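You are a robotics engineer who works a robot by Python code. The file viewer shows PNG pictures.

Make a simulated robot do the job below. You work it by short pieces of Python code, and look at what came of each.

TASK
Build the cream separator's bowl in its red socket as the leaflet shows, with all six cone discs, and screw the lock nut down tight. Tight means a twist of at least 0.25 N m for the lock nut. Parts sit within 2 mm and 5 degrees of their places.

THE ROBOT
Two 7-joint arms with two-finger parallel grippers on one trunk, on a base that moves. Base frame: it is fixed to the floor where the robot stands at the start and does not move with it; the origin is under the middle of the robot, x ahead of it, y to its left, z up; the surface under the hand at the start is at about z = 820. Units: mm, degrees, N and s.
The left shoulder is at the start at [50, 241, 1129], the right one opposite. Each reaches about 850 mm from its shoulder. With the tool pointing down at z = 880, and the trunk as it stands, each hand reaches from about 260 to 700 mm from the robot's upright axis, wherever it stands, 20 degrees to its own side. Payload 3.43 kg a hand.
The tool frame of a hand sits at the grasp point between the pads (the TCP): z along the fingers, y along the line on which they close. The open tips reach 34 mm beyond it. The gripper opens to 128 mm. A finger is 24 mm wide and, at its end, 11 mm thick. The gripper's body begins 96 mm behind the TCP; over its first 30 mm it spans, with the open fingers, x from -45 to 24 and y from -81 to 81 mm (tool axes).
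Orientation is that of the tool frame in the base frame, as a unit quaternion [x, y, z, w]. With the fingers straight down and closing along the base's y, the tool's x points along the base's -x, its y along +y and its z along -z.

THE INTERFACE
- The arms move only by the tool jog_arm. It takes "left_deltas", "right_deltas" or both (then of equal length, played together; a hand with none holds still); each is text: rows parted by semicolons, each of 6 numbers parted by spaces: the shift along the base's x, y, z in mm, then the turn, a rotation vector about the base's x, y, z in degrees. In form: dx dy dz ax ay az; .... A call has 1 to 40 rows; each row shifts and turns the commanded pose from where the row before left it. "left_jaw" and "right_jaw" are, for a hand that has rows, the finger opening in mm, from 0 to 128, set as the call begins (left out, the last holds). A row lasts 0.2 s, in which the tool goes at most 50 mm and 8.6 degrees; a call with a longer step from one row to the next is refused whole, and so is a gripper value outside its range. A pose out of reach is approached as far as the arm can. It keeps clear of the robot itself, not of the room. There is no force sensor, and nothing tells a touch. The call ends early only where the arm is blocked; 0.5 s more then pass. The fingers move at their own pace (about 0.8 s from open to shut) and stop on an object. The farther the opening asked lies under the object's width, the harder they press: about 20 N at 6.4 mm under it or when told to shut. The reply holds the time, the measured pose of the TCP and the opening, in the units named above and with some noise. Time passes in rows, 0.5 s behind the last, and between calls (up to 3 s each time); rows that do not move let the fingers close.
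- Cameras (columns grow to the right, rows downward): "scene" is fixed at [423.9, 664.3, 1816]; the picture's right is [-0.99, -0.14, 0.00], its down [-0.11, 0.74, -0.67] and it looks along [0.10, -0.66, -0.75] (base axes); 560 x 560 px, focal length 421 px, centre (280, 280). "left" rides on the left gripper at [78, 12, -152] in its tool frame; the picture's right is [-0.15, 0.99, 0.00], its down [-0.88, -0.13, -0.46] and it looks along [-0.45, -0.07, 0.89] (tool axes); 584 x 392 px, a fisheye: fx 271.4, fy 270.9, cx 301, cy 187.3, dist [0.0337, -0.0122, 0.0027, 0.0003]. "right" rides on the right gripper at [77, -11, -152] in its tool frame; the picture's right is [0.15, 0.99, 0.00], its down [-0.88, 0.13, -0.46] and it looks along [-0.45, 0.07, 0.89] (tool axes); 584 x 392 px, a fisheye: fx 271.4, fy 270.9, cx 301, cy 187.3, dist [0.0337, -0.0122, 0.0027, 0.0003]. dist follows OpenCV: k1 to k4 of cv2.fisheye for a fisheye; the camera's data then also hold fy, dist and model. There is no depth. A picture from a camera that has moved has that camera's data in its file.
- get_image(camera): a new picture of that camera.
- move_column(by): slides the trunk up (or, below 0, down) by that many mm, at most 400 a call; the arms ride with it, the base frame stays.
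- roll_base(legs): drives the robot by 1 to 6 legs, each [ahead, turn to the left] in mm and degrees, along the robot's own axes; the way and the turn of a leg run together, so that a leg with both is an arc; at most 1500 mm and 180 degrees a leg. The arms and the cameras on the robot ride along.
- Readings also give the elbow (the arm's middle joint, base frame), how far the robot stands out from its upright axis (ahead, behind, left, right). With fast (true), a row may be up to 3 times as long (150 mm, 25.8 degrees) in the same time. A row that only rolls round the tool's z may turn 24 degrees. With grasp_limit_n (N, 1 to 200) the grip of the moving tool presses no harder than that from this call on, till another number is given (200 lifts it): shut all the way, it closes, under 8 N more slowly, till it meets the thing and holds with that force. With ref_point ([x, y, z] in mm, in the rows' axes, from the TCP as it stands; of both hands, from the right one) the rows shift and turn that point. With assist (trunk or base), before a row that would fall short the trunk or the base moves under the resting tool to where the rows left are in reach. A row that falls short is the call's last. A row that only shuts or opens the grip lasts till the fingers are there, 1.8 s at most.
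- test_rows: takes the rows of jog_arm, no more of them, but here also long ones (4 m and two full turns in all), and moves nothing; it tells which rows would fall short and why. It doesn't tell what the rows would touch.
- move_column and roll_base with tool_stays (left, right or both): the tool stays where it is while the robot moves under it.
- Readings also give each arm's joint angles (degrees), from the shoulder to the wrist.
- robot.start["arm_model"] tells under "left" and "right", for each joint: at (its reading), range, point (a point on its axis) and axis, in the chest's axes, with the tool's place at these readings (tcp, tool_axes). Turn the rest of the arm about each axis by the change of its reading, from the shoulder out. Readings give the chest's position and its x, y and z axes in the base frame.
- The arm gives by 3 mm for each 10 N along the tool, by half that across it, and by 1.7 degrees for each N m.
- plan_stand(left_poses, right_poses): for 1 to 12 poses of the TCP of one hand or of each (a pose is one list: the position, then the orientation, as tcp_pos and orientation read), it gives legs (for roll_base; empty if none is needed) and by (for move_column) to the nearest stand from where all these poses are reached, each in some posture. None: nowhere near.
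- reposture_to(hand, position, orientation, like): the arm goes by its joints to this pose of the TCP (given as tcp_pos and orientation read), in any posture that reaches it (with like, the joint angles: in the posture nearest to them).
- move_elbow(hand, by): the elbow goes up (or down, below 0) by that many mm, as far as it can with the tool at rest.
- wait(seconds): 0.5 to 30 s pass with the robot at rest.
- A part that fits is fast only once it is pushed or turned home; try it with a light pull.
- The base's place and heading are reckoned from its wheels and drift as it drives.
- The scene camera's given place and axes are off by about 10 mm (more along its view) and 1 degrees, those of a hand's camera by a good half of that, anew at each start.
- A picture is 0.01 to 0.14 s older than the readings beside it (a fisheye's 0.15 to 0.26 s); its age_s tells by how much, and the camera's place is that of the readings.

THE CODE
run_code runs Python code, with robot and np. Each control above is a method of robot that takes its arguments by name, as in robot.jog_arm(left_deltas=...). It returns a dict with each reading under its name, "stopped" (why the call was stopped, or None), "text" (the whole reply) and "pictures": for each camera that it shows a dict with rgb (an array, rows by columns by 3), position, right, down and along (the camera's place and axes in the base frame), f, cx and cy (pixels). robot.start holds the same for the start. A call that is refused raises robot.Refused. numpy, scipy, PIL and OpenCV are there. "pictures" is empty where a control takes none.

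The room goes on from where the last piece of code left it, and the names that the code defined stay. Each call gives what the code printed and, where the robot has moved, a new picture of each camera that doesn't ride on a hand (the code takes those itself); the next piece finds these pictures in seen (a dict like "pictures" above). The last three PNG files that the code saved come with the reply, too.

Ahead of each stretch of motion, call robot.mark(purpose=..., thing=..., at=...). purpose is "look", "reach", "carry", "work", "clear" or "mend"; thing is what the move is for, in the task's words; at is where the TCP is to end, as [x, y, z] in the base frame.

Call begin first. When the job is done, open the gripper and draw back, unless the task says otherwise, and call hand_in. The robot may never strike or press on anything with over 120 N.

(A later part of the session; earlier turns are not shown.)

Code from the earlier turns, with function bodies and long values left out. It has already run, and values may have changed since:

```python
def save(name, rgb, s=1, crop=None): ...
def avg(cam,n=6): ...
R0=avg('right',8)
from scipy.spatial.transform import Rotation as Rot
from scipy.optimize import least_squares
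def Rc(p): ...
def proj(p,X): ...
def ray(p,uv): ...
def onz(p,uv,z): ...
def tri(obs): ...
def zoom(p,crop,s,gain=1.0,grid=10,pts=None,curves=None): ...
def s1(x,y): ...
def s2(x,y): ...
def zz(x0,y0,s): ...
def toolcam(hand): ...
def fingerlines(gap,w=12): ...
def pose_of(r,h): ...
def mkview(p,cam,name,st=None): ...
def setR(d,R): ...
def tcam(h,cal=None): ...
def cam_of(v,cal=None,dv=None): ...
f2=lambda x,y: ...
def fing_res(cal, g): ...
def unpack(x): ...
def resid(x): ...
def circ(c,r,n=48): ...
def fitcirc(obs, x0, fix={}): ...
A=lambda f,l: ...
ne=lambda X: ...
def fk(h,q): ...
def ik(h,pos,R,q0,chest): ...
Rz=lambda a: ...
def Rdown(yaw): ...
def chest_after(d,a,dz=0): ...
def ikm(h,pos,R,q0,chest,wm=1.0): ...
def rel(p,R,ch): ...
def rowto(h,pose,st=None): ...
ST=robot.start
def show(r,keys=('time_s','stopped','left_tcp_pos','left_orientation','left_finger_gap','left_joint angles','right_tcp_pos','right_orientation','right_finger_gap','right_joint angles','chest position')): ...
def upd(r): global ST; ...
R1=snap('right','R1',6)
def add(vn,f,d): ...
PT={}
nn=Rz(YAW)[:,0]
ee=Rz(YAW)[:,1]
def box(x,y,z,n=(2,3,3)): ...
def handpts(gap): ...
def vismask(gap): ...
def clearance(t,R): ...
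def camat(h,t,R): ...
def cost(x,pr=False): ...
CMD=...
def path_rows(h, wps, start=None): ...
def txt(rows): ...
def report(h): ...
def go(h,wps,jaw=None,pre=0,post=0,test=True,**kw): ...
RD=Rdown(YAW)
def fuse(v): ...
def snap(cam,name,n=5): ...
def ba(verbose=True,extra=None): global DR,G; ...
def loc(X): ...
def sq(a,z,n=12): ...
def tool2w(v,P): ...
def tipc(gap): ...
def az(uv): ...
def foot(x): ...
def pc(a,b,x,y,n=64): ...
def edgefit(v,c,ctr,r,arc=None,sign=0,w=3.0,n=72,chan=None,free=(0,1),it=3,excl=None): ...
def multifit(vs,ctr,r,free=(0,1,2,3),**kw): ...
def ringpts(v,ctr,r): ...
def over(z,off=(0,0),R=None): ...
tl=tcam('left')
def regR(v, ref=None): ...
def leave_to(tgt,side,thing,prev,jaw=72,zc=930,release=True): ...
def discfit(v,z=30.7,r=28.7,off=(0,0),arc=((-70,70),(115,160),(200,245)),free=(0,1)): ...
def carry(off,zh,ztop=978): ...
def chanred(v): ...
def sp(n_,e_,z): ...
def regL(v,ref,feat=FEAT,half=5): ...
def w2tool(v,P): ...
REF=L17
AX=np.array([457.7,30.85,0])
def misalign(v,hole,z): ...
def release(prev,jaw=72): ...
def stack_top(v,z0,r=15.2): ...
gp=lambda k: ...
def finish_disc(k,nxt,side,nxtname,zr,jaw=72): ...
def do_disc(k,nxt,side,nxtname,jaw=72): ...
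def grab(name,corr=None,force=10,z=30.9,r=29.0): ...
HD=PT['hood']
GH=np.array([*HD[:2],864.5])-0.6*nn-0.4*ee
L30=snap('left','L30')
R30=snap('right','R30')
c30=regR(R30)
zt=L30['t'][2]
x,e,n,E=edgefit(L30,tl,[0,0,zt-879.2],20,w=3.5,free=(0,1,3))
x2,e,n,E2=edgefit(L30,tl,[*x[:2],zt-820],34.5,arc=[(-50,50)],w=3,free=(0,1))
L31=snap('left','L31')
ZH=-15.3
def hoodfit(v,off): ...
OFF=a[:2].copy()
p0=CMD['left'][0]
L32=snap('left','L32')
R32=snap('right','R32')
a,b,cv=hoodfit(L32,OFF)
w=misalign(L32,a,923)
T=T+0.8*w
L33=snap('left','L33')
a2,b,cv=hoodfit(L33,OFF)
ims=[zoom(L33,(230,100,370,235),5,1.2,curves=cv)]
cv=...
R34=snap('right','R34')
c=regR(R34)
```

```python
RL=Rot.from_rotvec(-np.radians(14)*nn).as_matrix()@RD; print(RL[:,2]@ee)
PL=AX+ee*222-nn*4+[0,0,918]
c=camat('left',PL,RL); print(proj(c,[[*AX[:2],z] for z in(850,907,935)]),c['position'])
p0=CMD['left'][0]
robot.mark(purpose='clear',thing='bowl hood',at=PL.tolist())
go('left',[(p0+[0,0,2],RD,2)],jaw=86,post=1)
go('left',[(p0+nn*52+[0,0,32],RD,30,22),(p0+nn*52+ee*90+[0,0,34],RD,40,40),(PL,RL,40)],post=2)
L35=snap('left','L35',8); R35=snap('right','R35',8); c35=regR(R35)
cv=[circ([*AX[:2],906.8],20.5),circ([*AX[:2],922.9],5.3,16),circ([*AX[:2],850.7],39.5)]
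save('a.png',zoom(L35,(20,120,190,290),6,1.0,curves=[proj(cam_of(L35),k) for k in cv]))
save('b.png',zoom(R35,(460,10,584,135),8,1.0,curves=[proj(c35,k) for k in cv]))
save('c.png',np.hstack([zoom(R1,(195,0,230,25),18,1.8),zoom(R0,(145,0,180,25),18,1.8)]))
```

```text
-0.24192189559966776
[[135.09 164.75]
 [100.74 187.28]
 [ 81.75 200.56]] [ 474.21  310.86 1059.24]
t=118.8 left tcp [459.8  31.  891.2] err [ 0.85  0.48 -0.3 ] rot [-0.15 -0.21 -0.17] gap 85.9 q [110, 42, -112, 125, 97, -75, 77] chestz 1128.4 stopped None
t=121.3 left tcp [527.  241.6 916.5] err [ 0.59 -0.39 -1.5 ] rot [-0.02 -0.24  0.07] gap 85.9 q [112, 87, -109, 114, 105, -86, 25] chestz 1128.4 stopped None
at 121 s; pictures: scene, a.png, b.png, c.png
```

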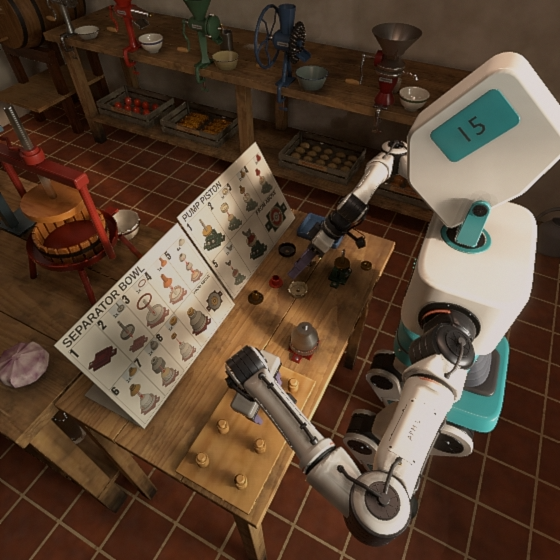

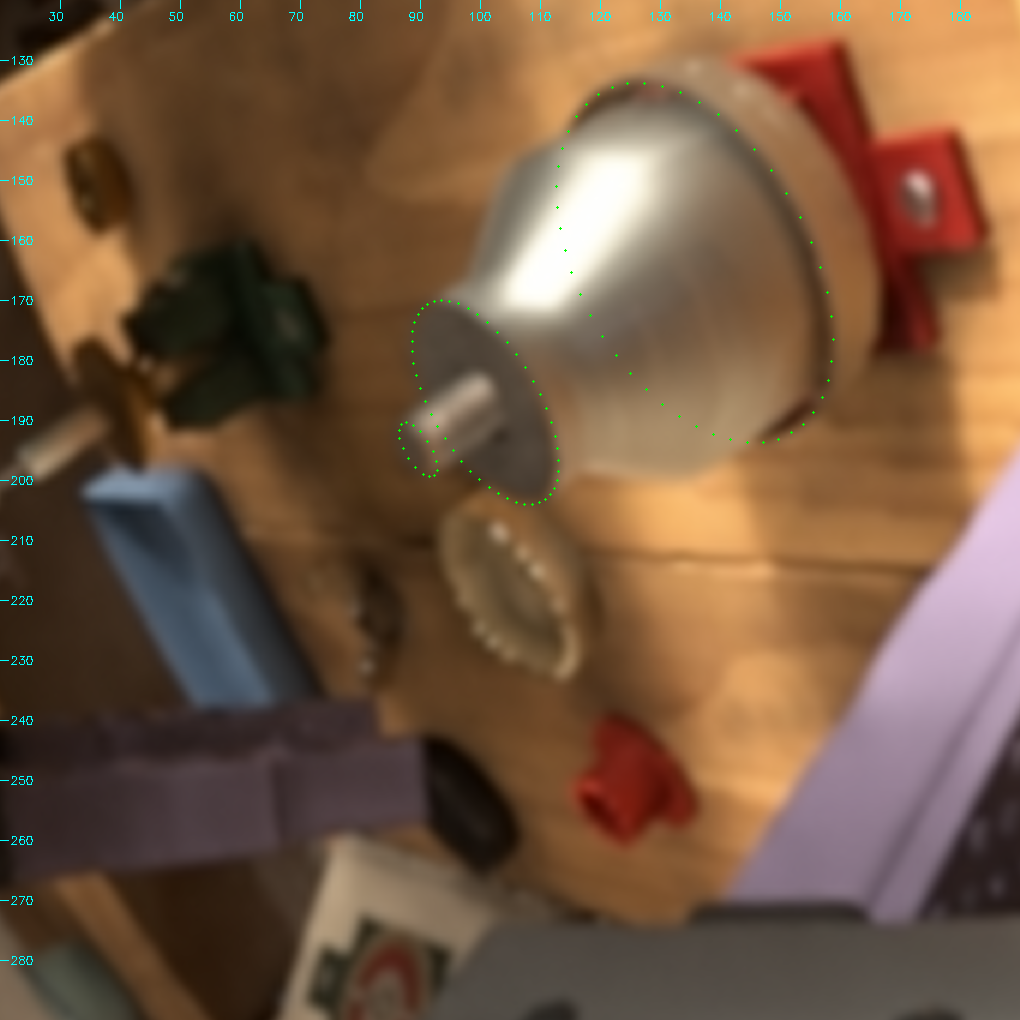

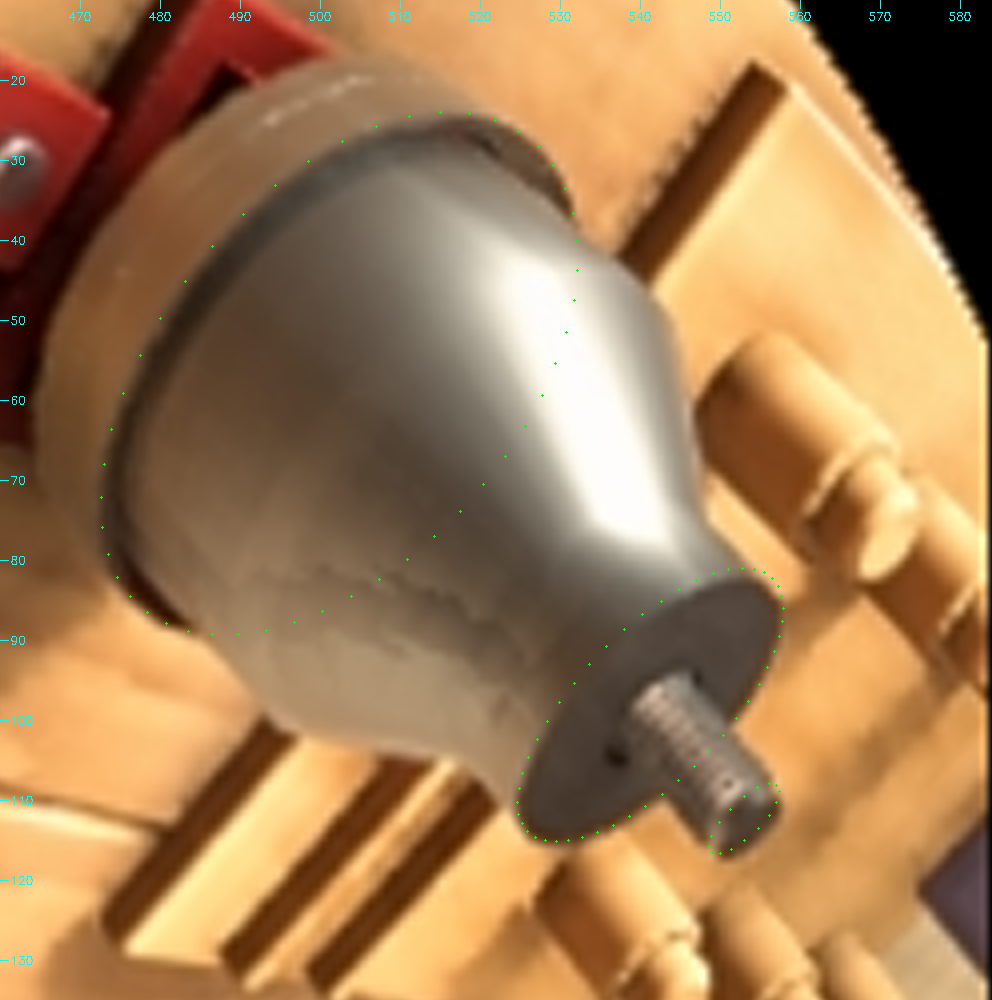

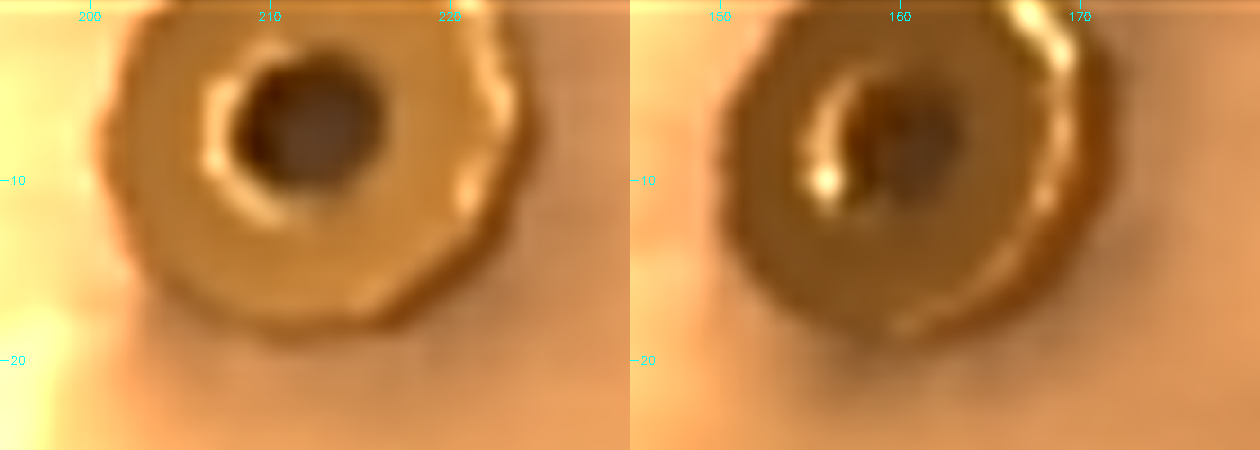

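```python
NUT=PT['nut'].copy(); RN=Rdown(-10)
robot.mark(purpose='reach',thing='lock nut',at=[NUT[0],NUT[1],857])
p0=CMD['right'][0]
wps=[([470,-200,1000],Rot.from_rotvec(np.radians([4,-16,2])).as_matrix()@Rdown(-16.7),35,40),([NUT[0],NUT[1],1002],RN,45,35),([NUT[0],NUT[1],882],RN,30)]
rows,_=path_rows('right',wps); t,R=CMD['right']; m=[]
for r_ in rows:
    t=t+r_[:3]; R=Rot.from_rotvec(np.radians(r_[3:])).as_matrix()@R; m.append(clearance(t,R)[1:8].min().round())
print(m)
assert min(m)>8
go('right',wps,post=2)
R36=snap('right','R36',8); print(R36['t']); tr=tcam('right')
save('a.png',zoom(R36,(250,100,350,200),10,1.3,curves=[proj(cam_of(R36),circ(NUT,17))],pts=proj(tr,tipc(50))))
save('b.png',R36['rgb'],2)
```

```text
[np.float64(42.0), np.float64(45.0), np.float64(41.0), np.float64(30.0), np.float64(32.0), np.float64(35.0), np.float64(37.0), np.float64(24.0), np.float64(26.0), np.float64(18.0), np.float64(1.0), np.float64(1.0)]
Traceback (most recent call last):
  File "code65", line 10, in <module>
    assert min(m)>8
           ^^^^^^^^
AssertionError
at 121 s; pictures: none, as the robot has not moved
```

```python
Pw=np.array([NUT[0],NUT[1],857])+box((-12,12),(-45,45),(0,34),(2,2,2))@RN.T; print((Pw@nn).max(),PT['rod']@nn-33)
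go('right',wps,post=2)
R36=snap('right','R36',8); print(R36['t']); tr=tcam('right')
save('a.png',zoom(R36,(250,100,350,200),10,1.3,curves=[proj(cam_of(R36),circ(NUT,17))],pts=proj(tr,tipc(50))))
save('b.png',R36['rgb'],2)
```

```text
392.0338955714844 400.6332516928313
t=124.3 right tcp [ 293.9 -292.   882.2] err [0.36 0.9  0.2 ] rot [0.   0.   0.24] gap 49.9 q [82, 60, -84, 141, -93, 93, -106] chestz 1125.4 stopped None
[ 292.8  -291.79  881.86]
at 124 s; pictures: scene, a.png, b.png
```

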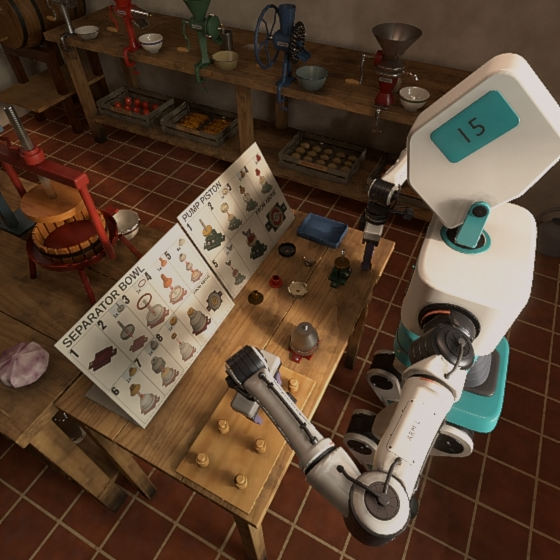

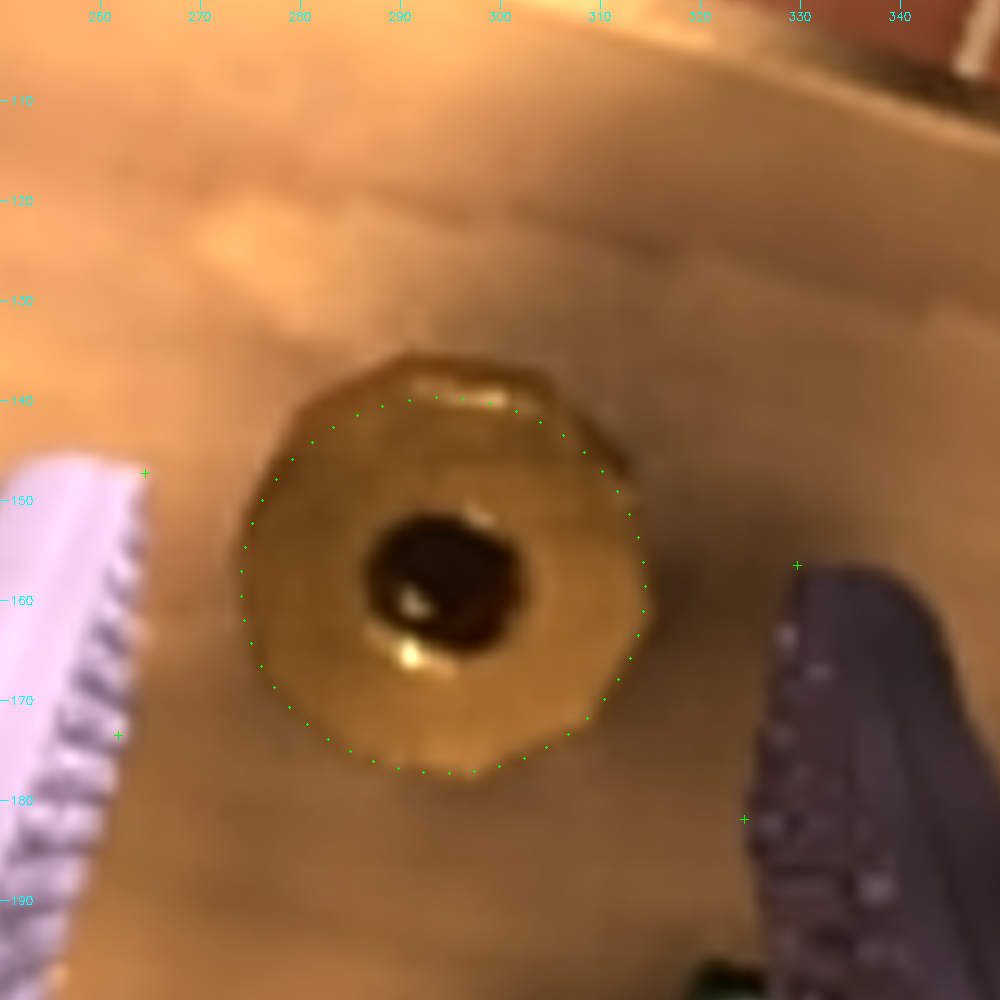

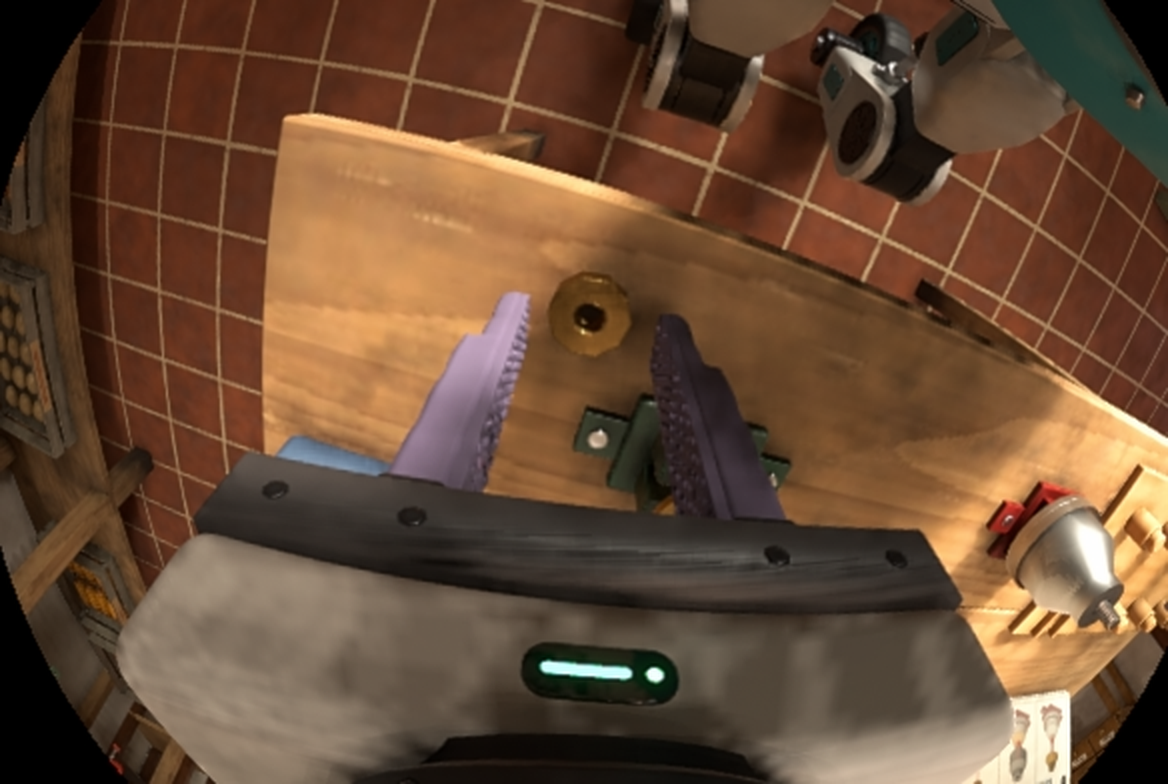

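```python
zn=zz(250,100,10); c36=cam_of(R36)
top=A(zn,[(228,570),(660,612),(597,726),(472,787)]); bot=A(zn,[(297,410),(408,352),(545,372),(632,468)])
def deca(x,z): a=np.radians(x[2]+36*np.arange(10)); return np.c_[x[0]+x[3]*np.cos(a),x[1]+x[3]*np.sin(a),np.full(10,z)]
def rs(x):
    o=[]
    for P,z in((top,x[4]),(bot,820.)):
        uv=proj(c36,deca(x,z)); o+=[uv[np.argmin(np.linalg.norm(uv-p,axis=1))]-p for p in P]
    return np.r_[np.ravel(o),(x[4]-832.5)/2]
s=least_squares(rs,[293,-293,80,18,832.5]); print(s.x,s.fun); NF=s.x
print(onz(c36,zn(445,583),NF[4]-1), w2tool(R36,[NF[0],NF[1],826]))
save('a.png',zoom(R36,(265,125,325,185),14,1.5,pts=np.vstack([proj(c36,deca(NF,NF[4])),proj(c36,deca(NF,820))])))
```

```text
[ 294.52 -292.83   80.08   18.3   831.1 ] [ 0.23 -0.57 -0.35  1.13 -0.15  0.51  0.81 -0.18 -0.16  0.08  0.21  0.07 -0.52 -0.07 -0.06 -0.98 -0.7 ]
[[ 293.96 -292.75  830.1 ]] [[-1.86 -0.7  55.86]]
at 124 s; pictures: a.png
```

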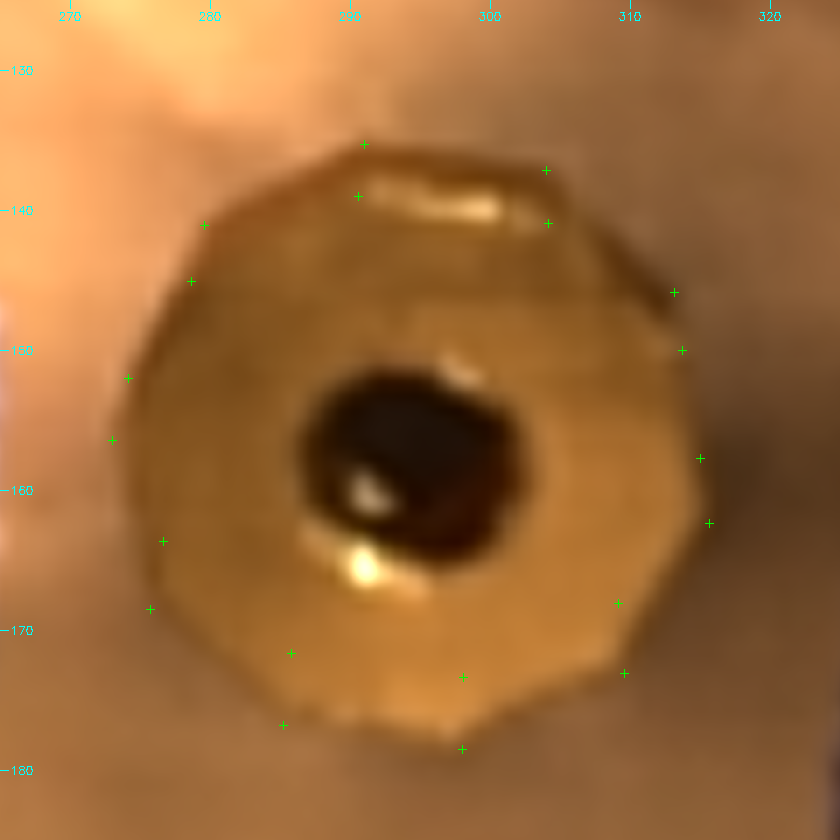

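```python
RN=Rdown(8); GN=np.array([294.8,-293.8,856.8])
go('right',[(GN+[0,0,14],RN,12,4),(GN,RN,8)],post=2)
R37=snap('right','R37',8); print(R37['t'])
def nutpts(cx,cy,z,ang=0,R=18.0,n=6):
    a=np.radians(ang+36*np.arange(11)); V=np.c_[cx+R*np.cos(a),cy+R*np.sin(a),np.full(11,z)]
    return np.vstack([np.linspace(V[i],V[i+1],n,endpoint=False) for i in range(10)])
zt=R37['t'][2]
save('a.png',zoom(R37,(255,125,340,205),11,1.5,curves=[proj(tr,nutpts(0,0,zt-831.5)),proj(tr,nutpts(0,0,zt-820))],pts=proj(tr,tipc(50))))
```

```text
t=125.8 right tcp [ 295.4 -292.   857. ] err [0.6 1.8 0.2] rot [-0.01  0.11 -0.09] gap 49.9 q [78, 59, -86, 140, -98, 91, -124] chestz 1125.4 stopped None
[ 294.73 -292.35  856.6 ]
at 126 s; pictures: scene, a.png
```

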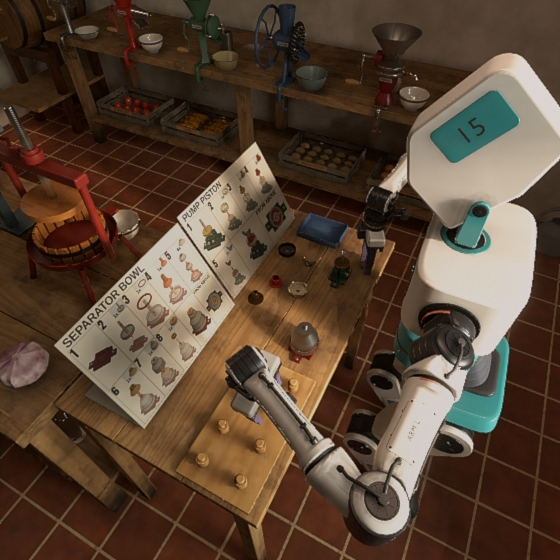

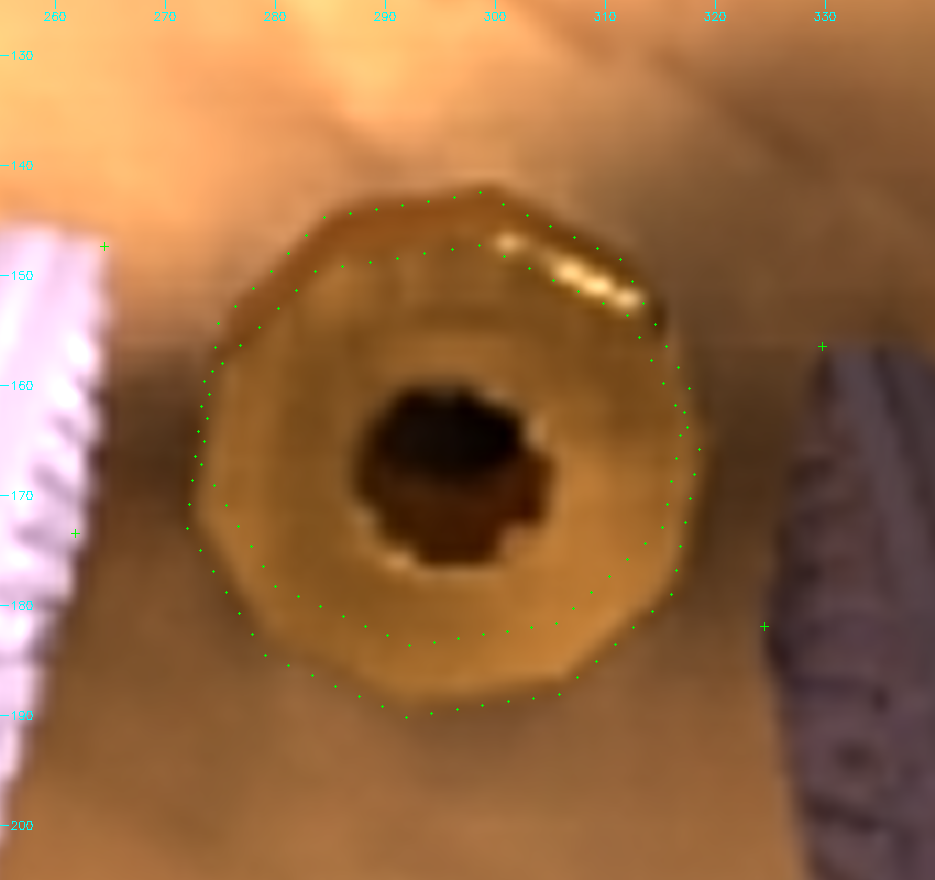

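```python
go('right',[],jaw=0,post=2,grasp_limit_n=20)
R38=snap('right','R38',8)
def nutfit(v,x0,zt=25.6,zb=36.7,cam=None,freez=False):
    cam=cam or tr; I=v['frgb']; x=np.array(x0,float)
    # hole edge (dark) all round
    a,e,n,E=edgefit(v,cam,[x[0],x[1],zt+1],6.6,sign=1,w=2.5,free=(0,1,3)); return a,e,n,E
a,e,n,E=nutfit(R38,(0.3,0.3)); print(a,e,n)
ims=[zoom(R38,(255,125,340,205),8,1.5,curves=[proj(tr,nutpts(0,0,25.6)),proj(tr,nutpts(0,0,36.7)),E])]; save('a.png',ims[0])
assert 31<ST['right_finger_gap']<37
RS=Rdown(50); p0=CMD['right'][0]; TN=np.array([AX[0],AX[1],964.])-[0.5,1.4,0]
robot.mark(purpose='carry',thing='lock nut onto the spindle',at=[AX[0],AX[1],959])
go('right',[([p0[0],p0[1],990],RN,35,45),([TN[0],TN[1],985],RS,45,15),(TN,RS,12)],post=2)
R39=snap('right','R39',8); L39=snap('left','L39',8); print(R39['t'])
c39=cam_of(R39); cv=[circ([*AX[:2],906.8],20.5),circ([*AX[:2],850.7],39.5),sq(33,826)]
save('b.png',zoom(R39,(235,85,355,205),8,1.2,curves=[proj(c39,k) for k in cv]+[proj(tr,nutpts(0,0,25.6))]))
save('c.png',zoom(L39,(40,140,150,240),9,1.2))
```

```text
t=127.0 right tcp [ 295.4 -292.1  856.9] err [0.6 1.7 0.1] rot [-0.01  0.11 -0.09] gap 35.5 q [78, 59, -86, 140, -98, 91, -124] chestz 1125.4 stopped None
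[ 0.21  0.46 26.6   6.63] 0.5012936466939519 72
t=130.5 right tcp [458.6  30.1 963.8] err [ 1.4   0.65 -0.2 ] rot [ 0.21  0.1  -0.1 ] gap 35.5 q [96, -14, -83, 77, -85, 96, -155] chestz 1127.7 stopped None
[457.98  29.66 963.21]
at 131 s; pictures: scene, a.png, b.png, c.png
```

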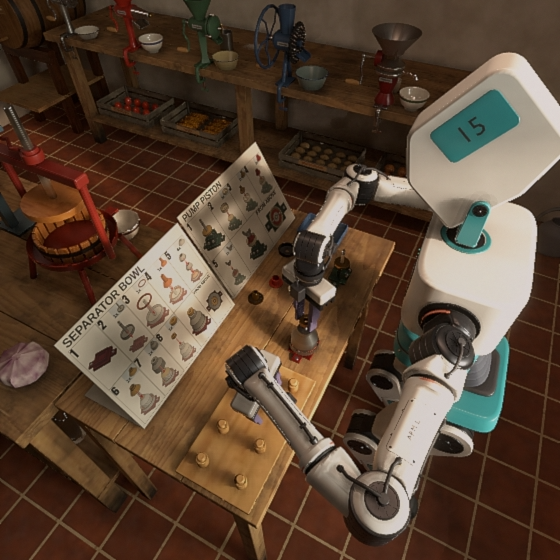

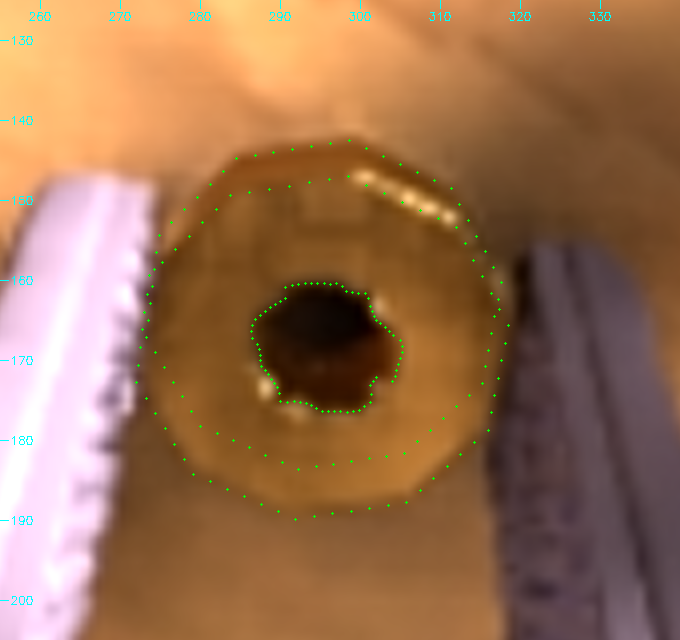

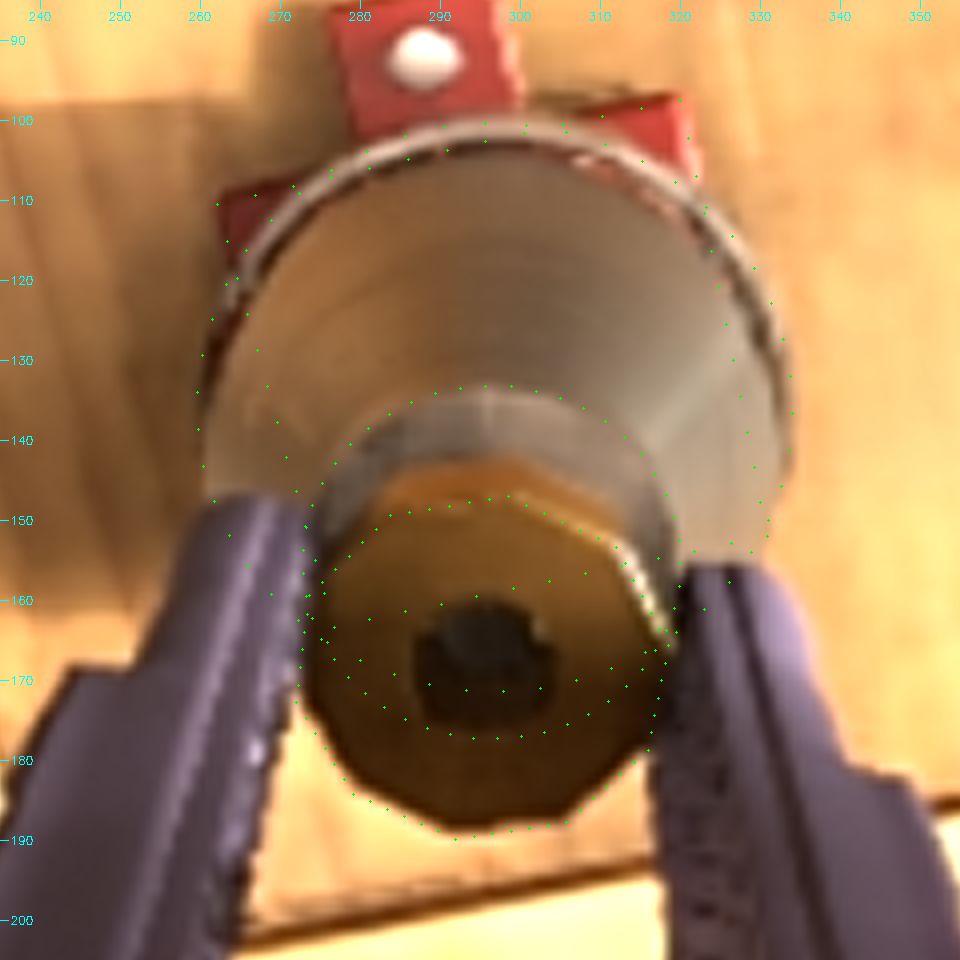

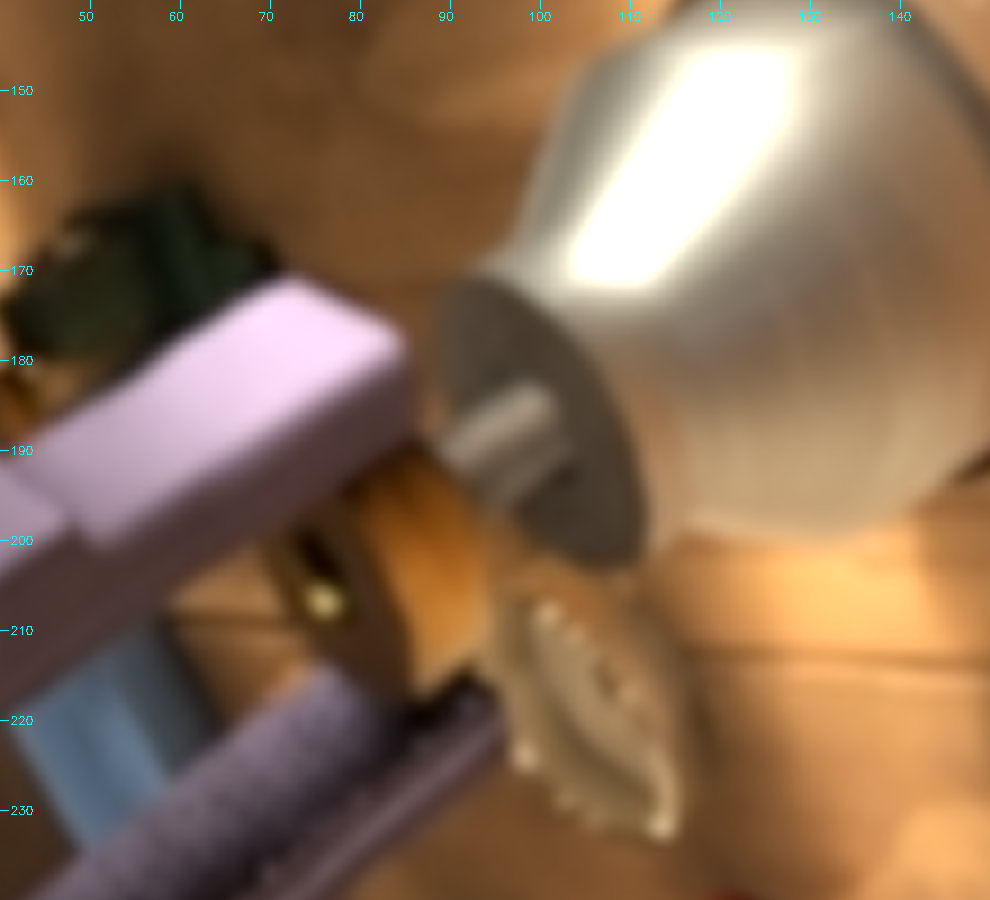

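```python
zt=R39['t'][2]+0.3
print('pred',w2tool(R39,[AX[0],AX[1],923]),w2tool(R39,[AX[0],AX[1],907]),w2tool(R39,[AX[0],AX[1],851]))
a=edgefit(R39,tr,[0.5,1,zt-906.8],20.5,arc=[(-85,85)],w=2.5,free=(0,1)); print('hood top',a[:3])
b=edgefit(R39,tr,[0.5,1,zt-850.7],39.5,arc=[(-85,-55),(50,85)],sign=1,w=2.5,free=(0,1)); print('dish',b[:3])
d=edgefit(R39,tr,[0.5,1,zt-922.9],5.3,arc=[(130,230)],sign=-1,w=2.5,free=(0,1)); print('tip',d[:3])
print('bolt',onz(c39,(288,92.2),826.5),PT['bolt1'])
h=nutfit(R39,(0.3,0.3)); print('hole',h[:3])
save('b.png',zoom(R39,(265,125,330,195),14,2.2,curves=[a[3],d[3],h[3]]))
```

```text
pred [[-0.69  0.83 40.22]] [[-0.67  0.76 56.22]] [[ -0.62   0.55 112.22]]
hood top (array([-1.16,  0.87, 56.71, 20.5 ]), np.float64(0.20053321946874436), np.int64(32))
dish (array([ -3.91,   1.11, 112.81,  39.5 ]), np.float64(0.303059233858779), np.int64(15))
tip (array([-0.51,  0.35, 40.61,  5.3 ]), np.float64(0.23757376637215272), np.int64(21))
bolt [[442.38 -12.49 826.5 ]] [442.52 -12.05 826.58]
hole (array([ 0.23,  0.28, 26.6 ,  7.06]), np.float64(0.22182905138676662), np.int64(69))
at 131 s; pictures: b.png
```

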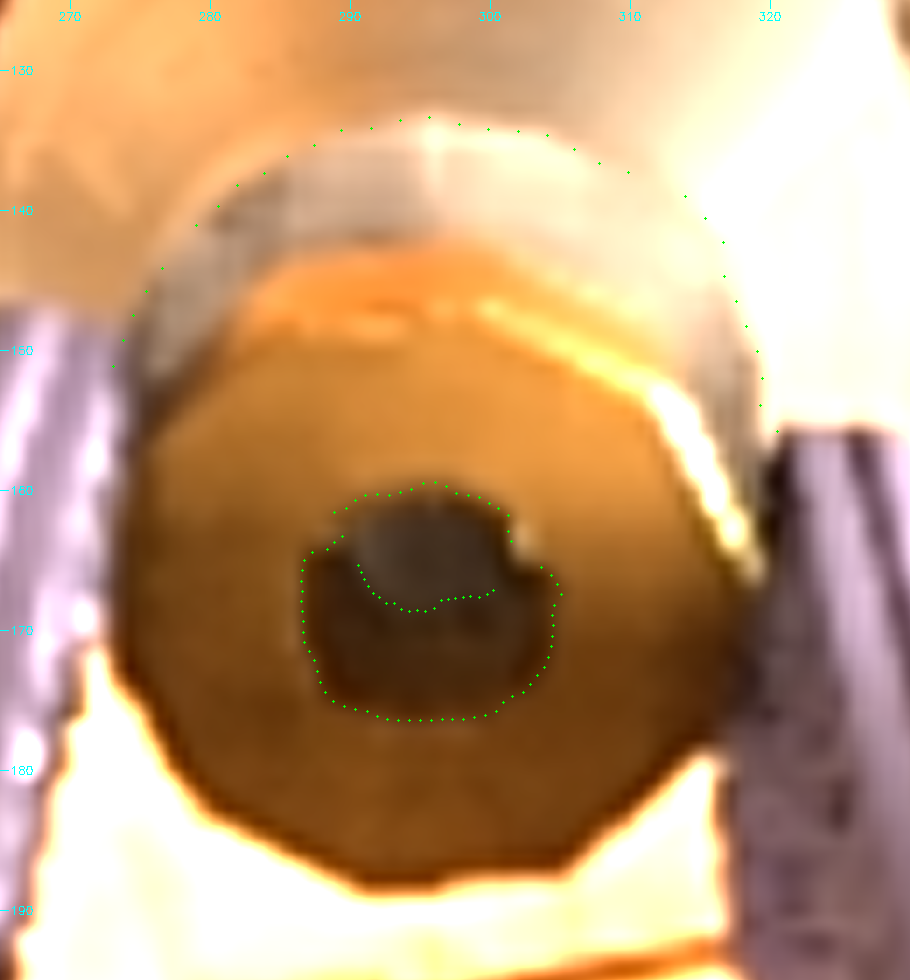

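```python
TN=TN+[0.36,1.13,0]
go('right',[([TN[0],TN[1],962],RS,2,0.5),([TN[0],TN[1],956.5],RS,2.5)],post=2)
R40=snap('right','R40',8); L40=snap('left','L40',8); print(R40['t'])
h=nutfit(R40,(0.3,0.3)); print('hole',h[:3]); zt=R40['t'][2]+.3
a=edgefit(R40,tr,[0.5,.4,zt-906.8],20.5,arc=[(-70,70)],w=2.5,free=(0,1)); print('hood top',a[:3])
save('b.png',np.hstack([zoom(R40,(265,125,330,195),10,1.8,curves=[proj(tr,nutpts(0.3,0.3,25.6))]),zoom(L40,(55,160,125,230),10,1.3)]))
```

```text
t=132.1 right tcp [459.1  31.2 956.8] err [1.54 0.62 0.3 ] rot [ 0.31  0.15 -0.1 ] gap 35.5 q [96, -14, -84, 77, -85, 96, -155] chestz 1127.6 stopped None
[458.34  31.41 956.78]
hole (array([ 0.88,  0.41, 26.6 ,  7.32]), np.float64(0.24328679375983361), np.int64(71))
hood top (array([ 0.17,  0.06, 50.28, 20.5 ]), np.float64(0.16683642337732102), np.int64(25))
at 132 s; pictures: scene, b.png
```

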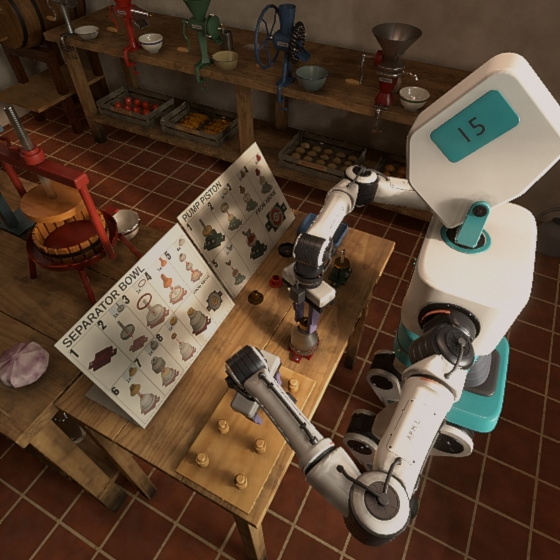

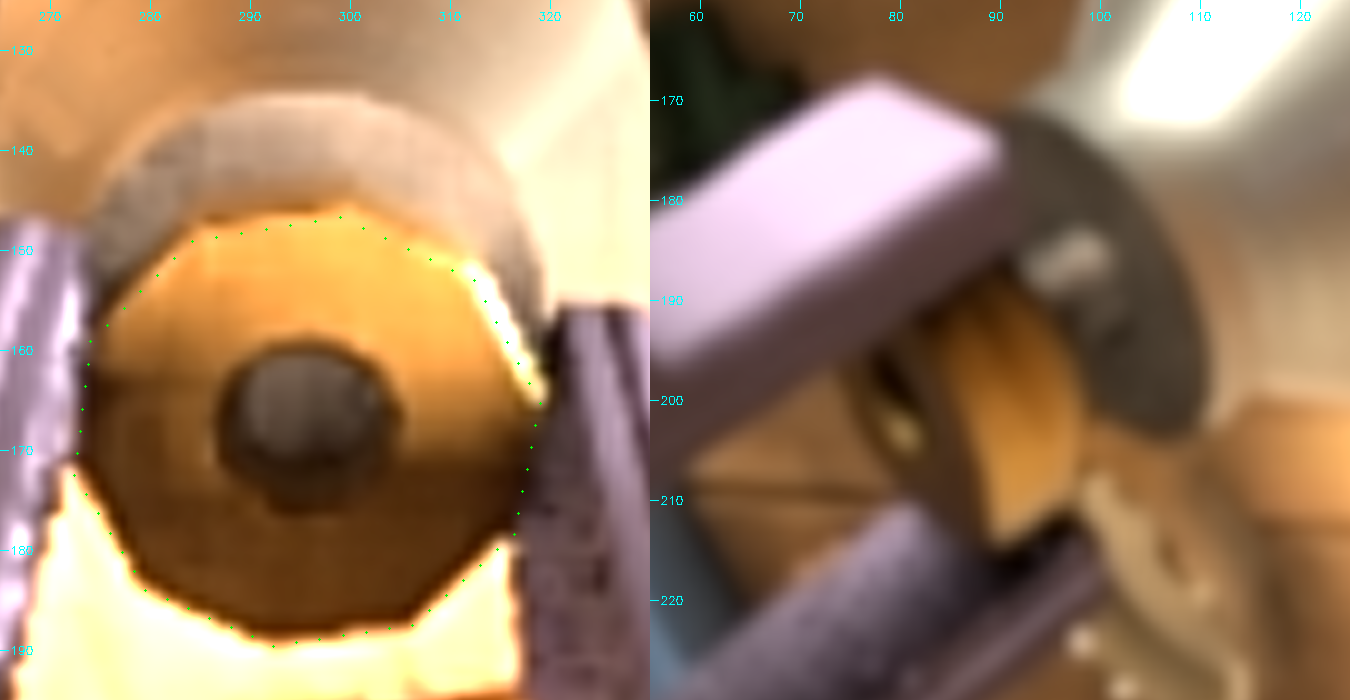

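```python
cv=[proj(tr,nutpts(0.3,0.3,25.6,n=2)),proj(tr,nutpts(0.3,0.3,36.7,n=2))]
save('a.png',np.hstack([zoom(v,(268,130,324,194),10,g,curves=cv) for v,g in((R38,1.6),(R39,1.6),(R40,1.6))]))
def nw(v):
    c=cam_of(L35); return [proj(c,tool2w(v,nutpts(0.3,0.3,z,n=3))) for z in(25.6,36.7)]
save('b.png',np.hstack([zoom(l,(55,165,120,230),12,1.6,curves=nw(r)) for l,r in((L39,R39),(L40,R40))]))
```

```text
at 132 s; pictures: a.png, b.png
```

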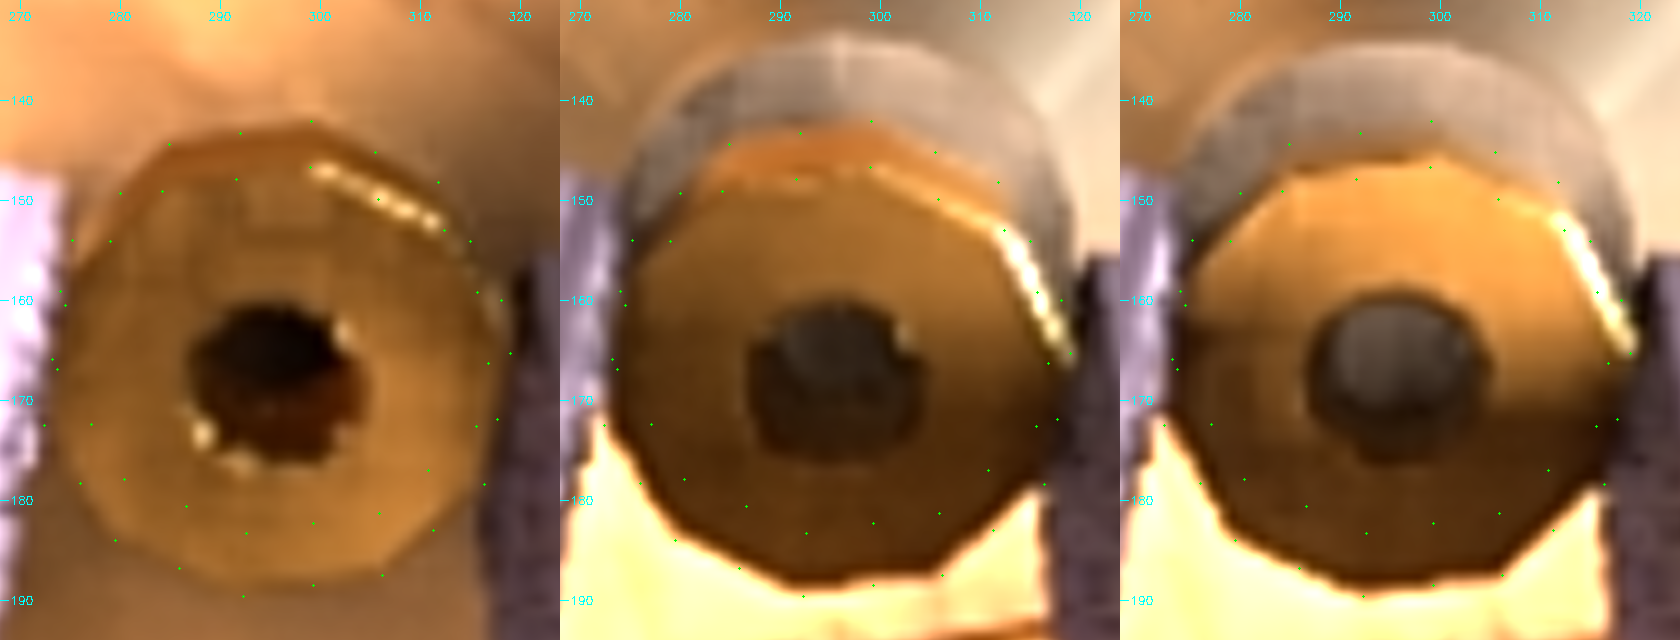

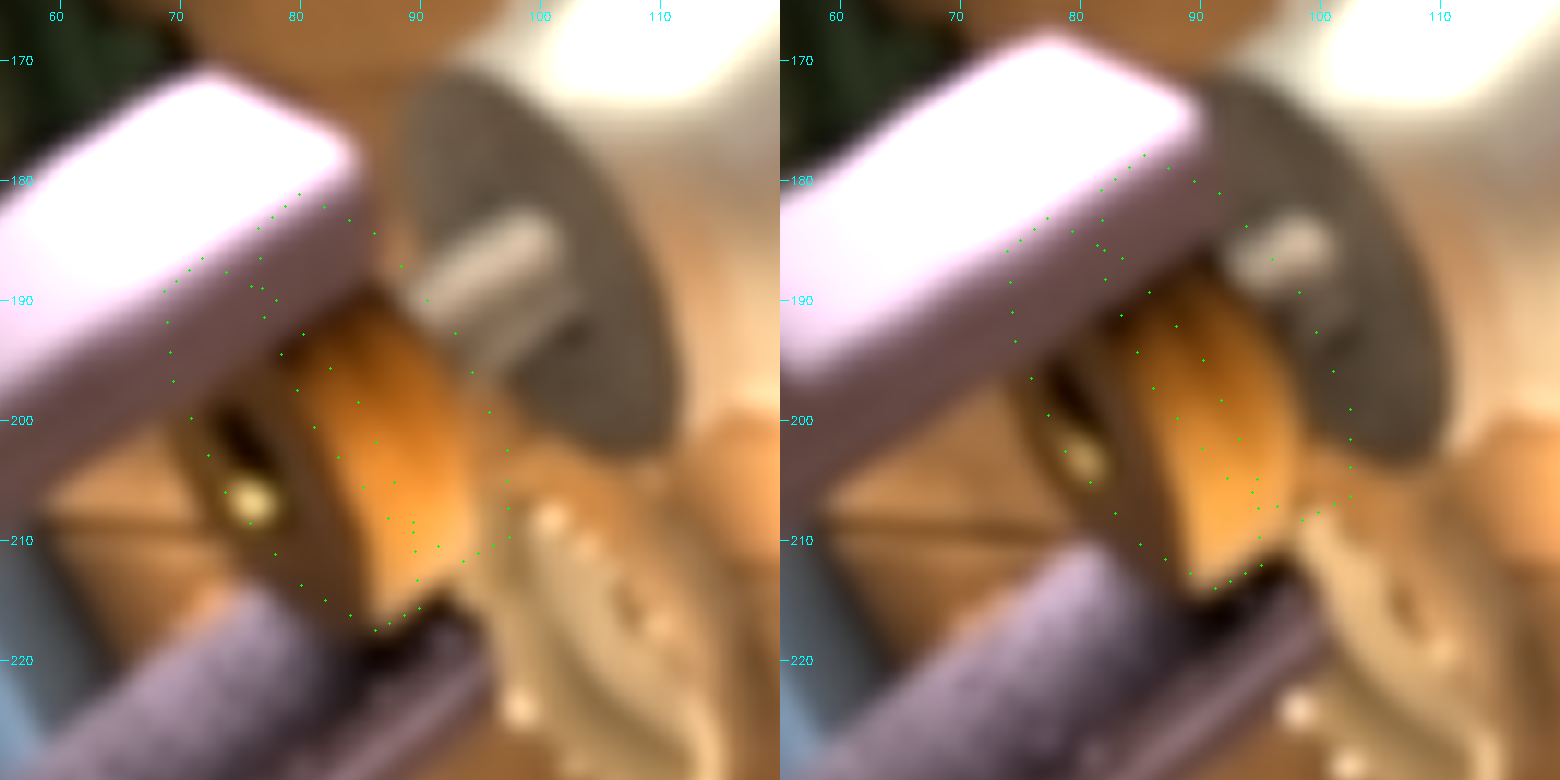

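```python
print(pc(L35,L39,120,120),pc(L35,L40,120,120),pc(L35,L39,90,200,48),pc(L35,L40,90,200,48))
c=cam_of(L35)
def fing(v,gap):
    P=[[sx*11.3,sy*(gap/2+0.5),z] for sx in(-1,1) for sy in(-1,1) for z in np.arange(34,0,-3.)]; return proj(c,tool2w(v,np.array(P)))
cv0=[proj(c,circ([*AX[:2],906.8],20.5)),proj(c,circ([*AX[:2],922.9],5.3,16)),proj(c,circ([*AX[:2],906.8],6,16))]
save('b.png',np.hstack([zoom(l,(55,160,120,230),12,1.6,curves=[fing(r,35.5)]+cv0) for l,r in((L39,R39),(L40,R40))]))
save('a.png',zoom(L35,(55,160,120,230),12,1.6,curves=cv0))
```

```text
[-0.55  0.11] [-1.13  0.51] [-0.74  0.57] [-1.27  0.34]
at 132 s; pictures: b.png, a.png
```

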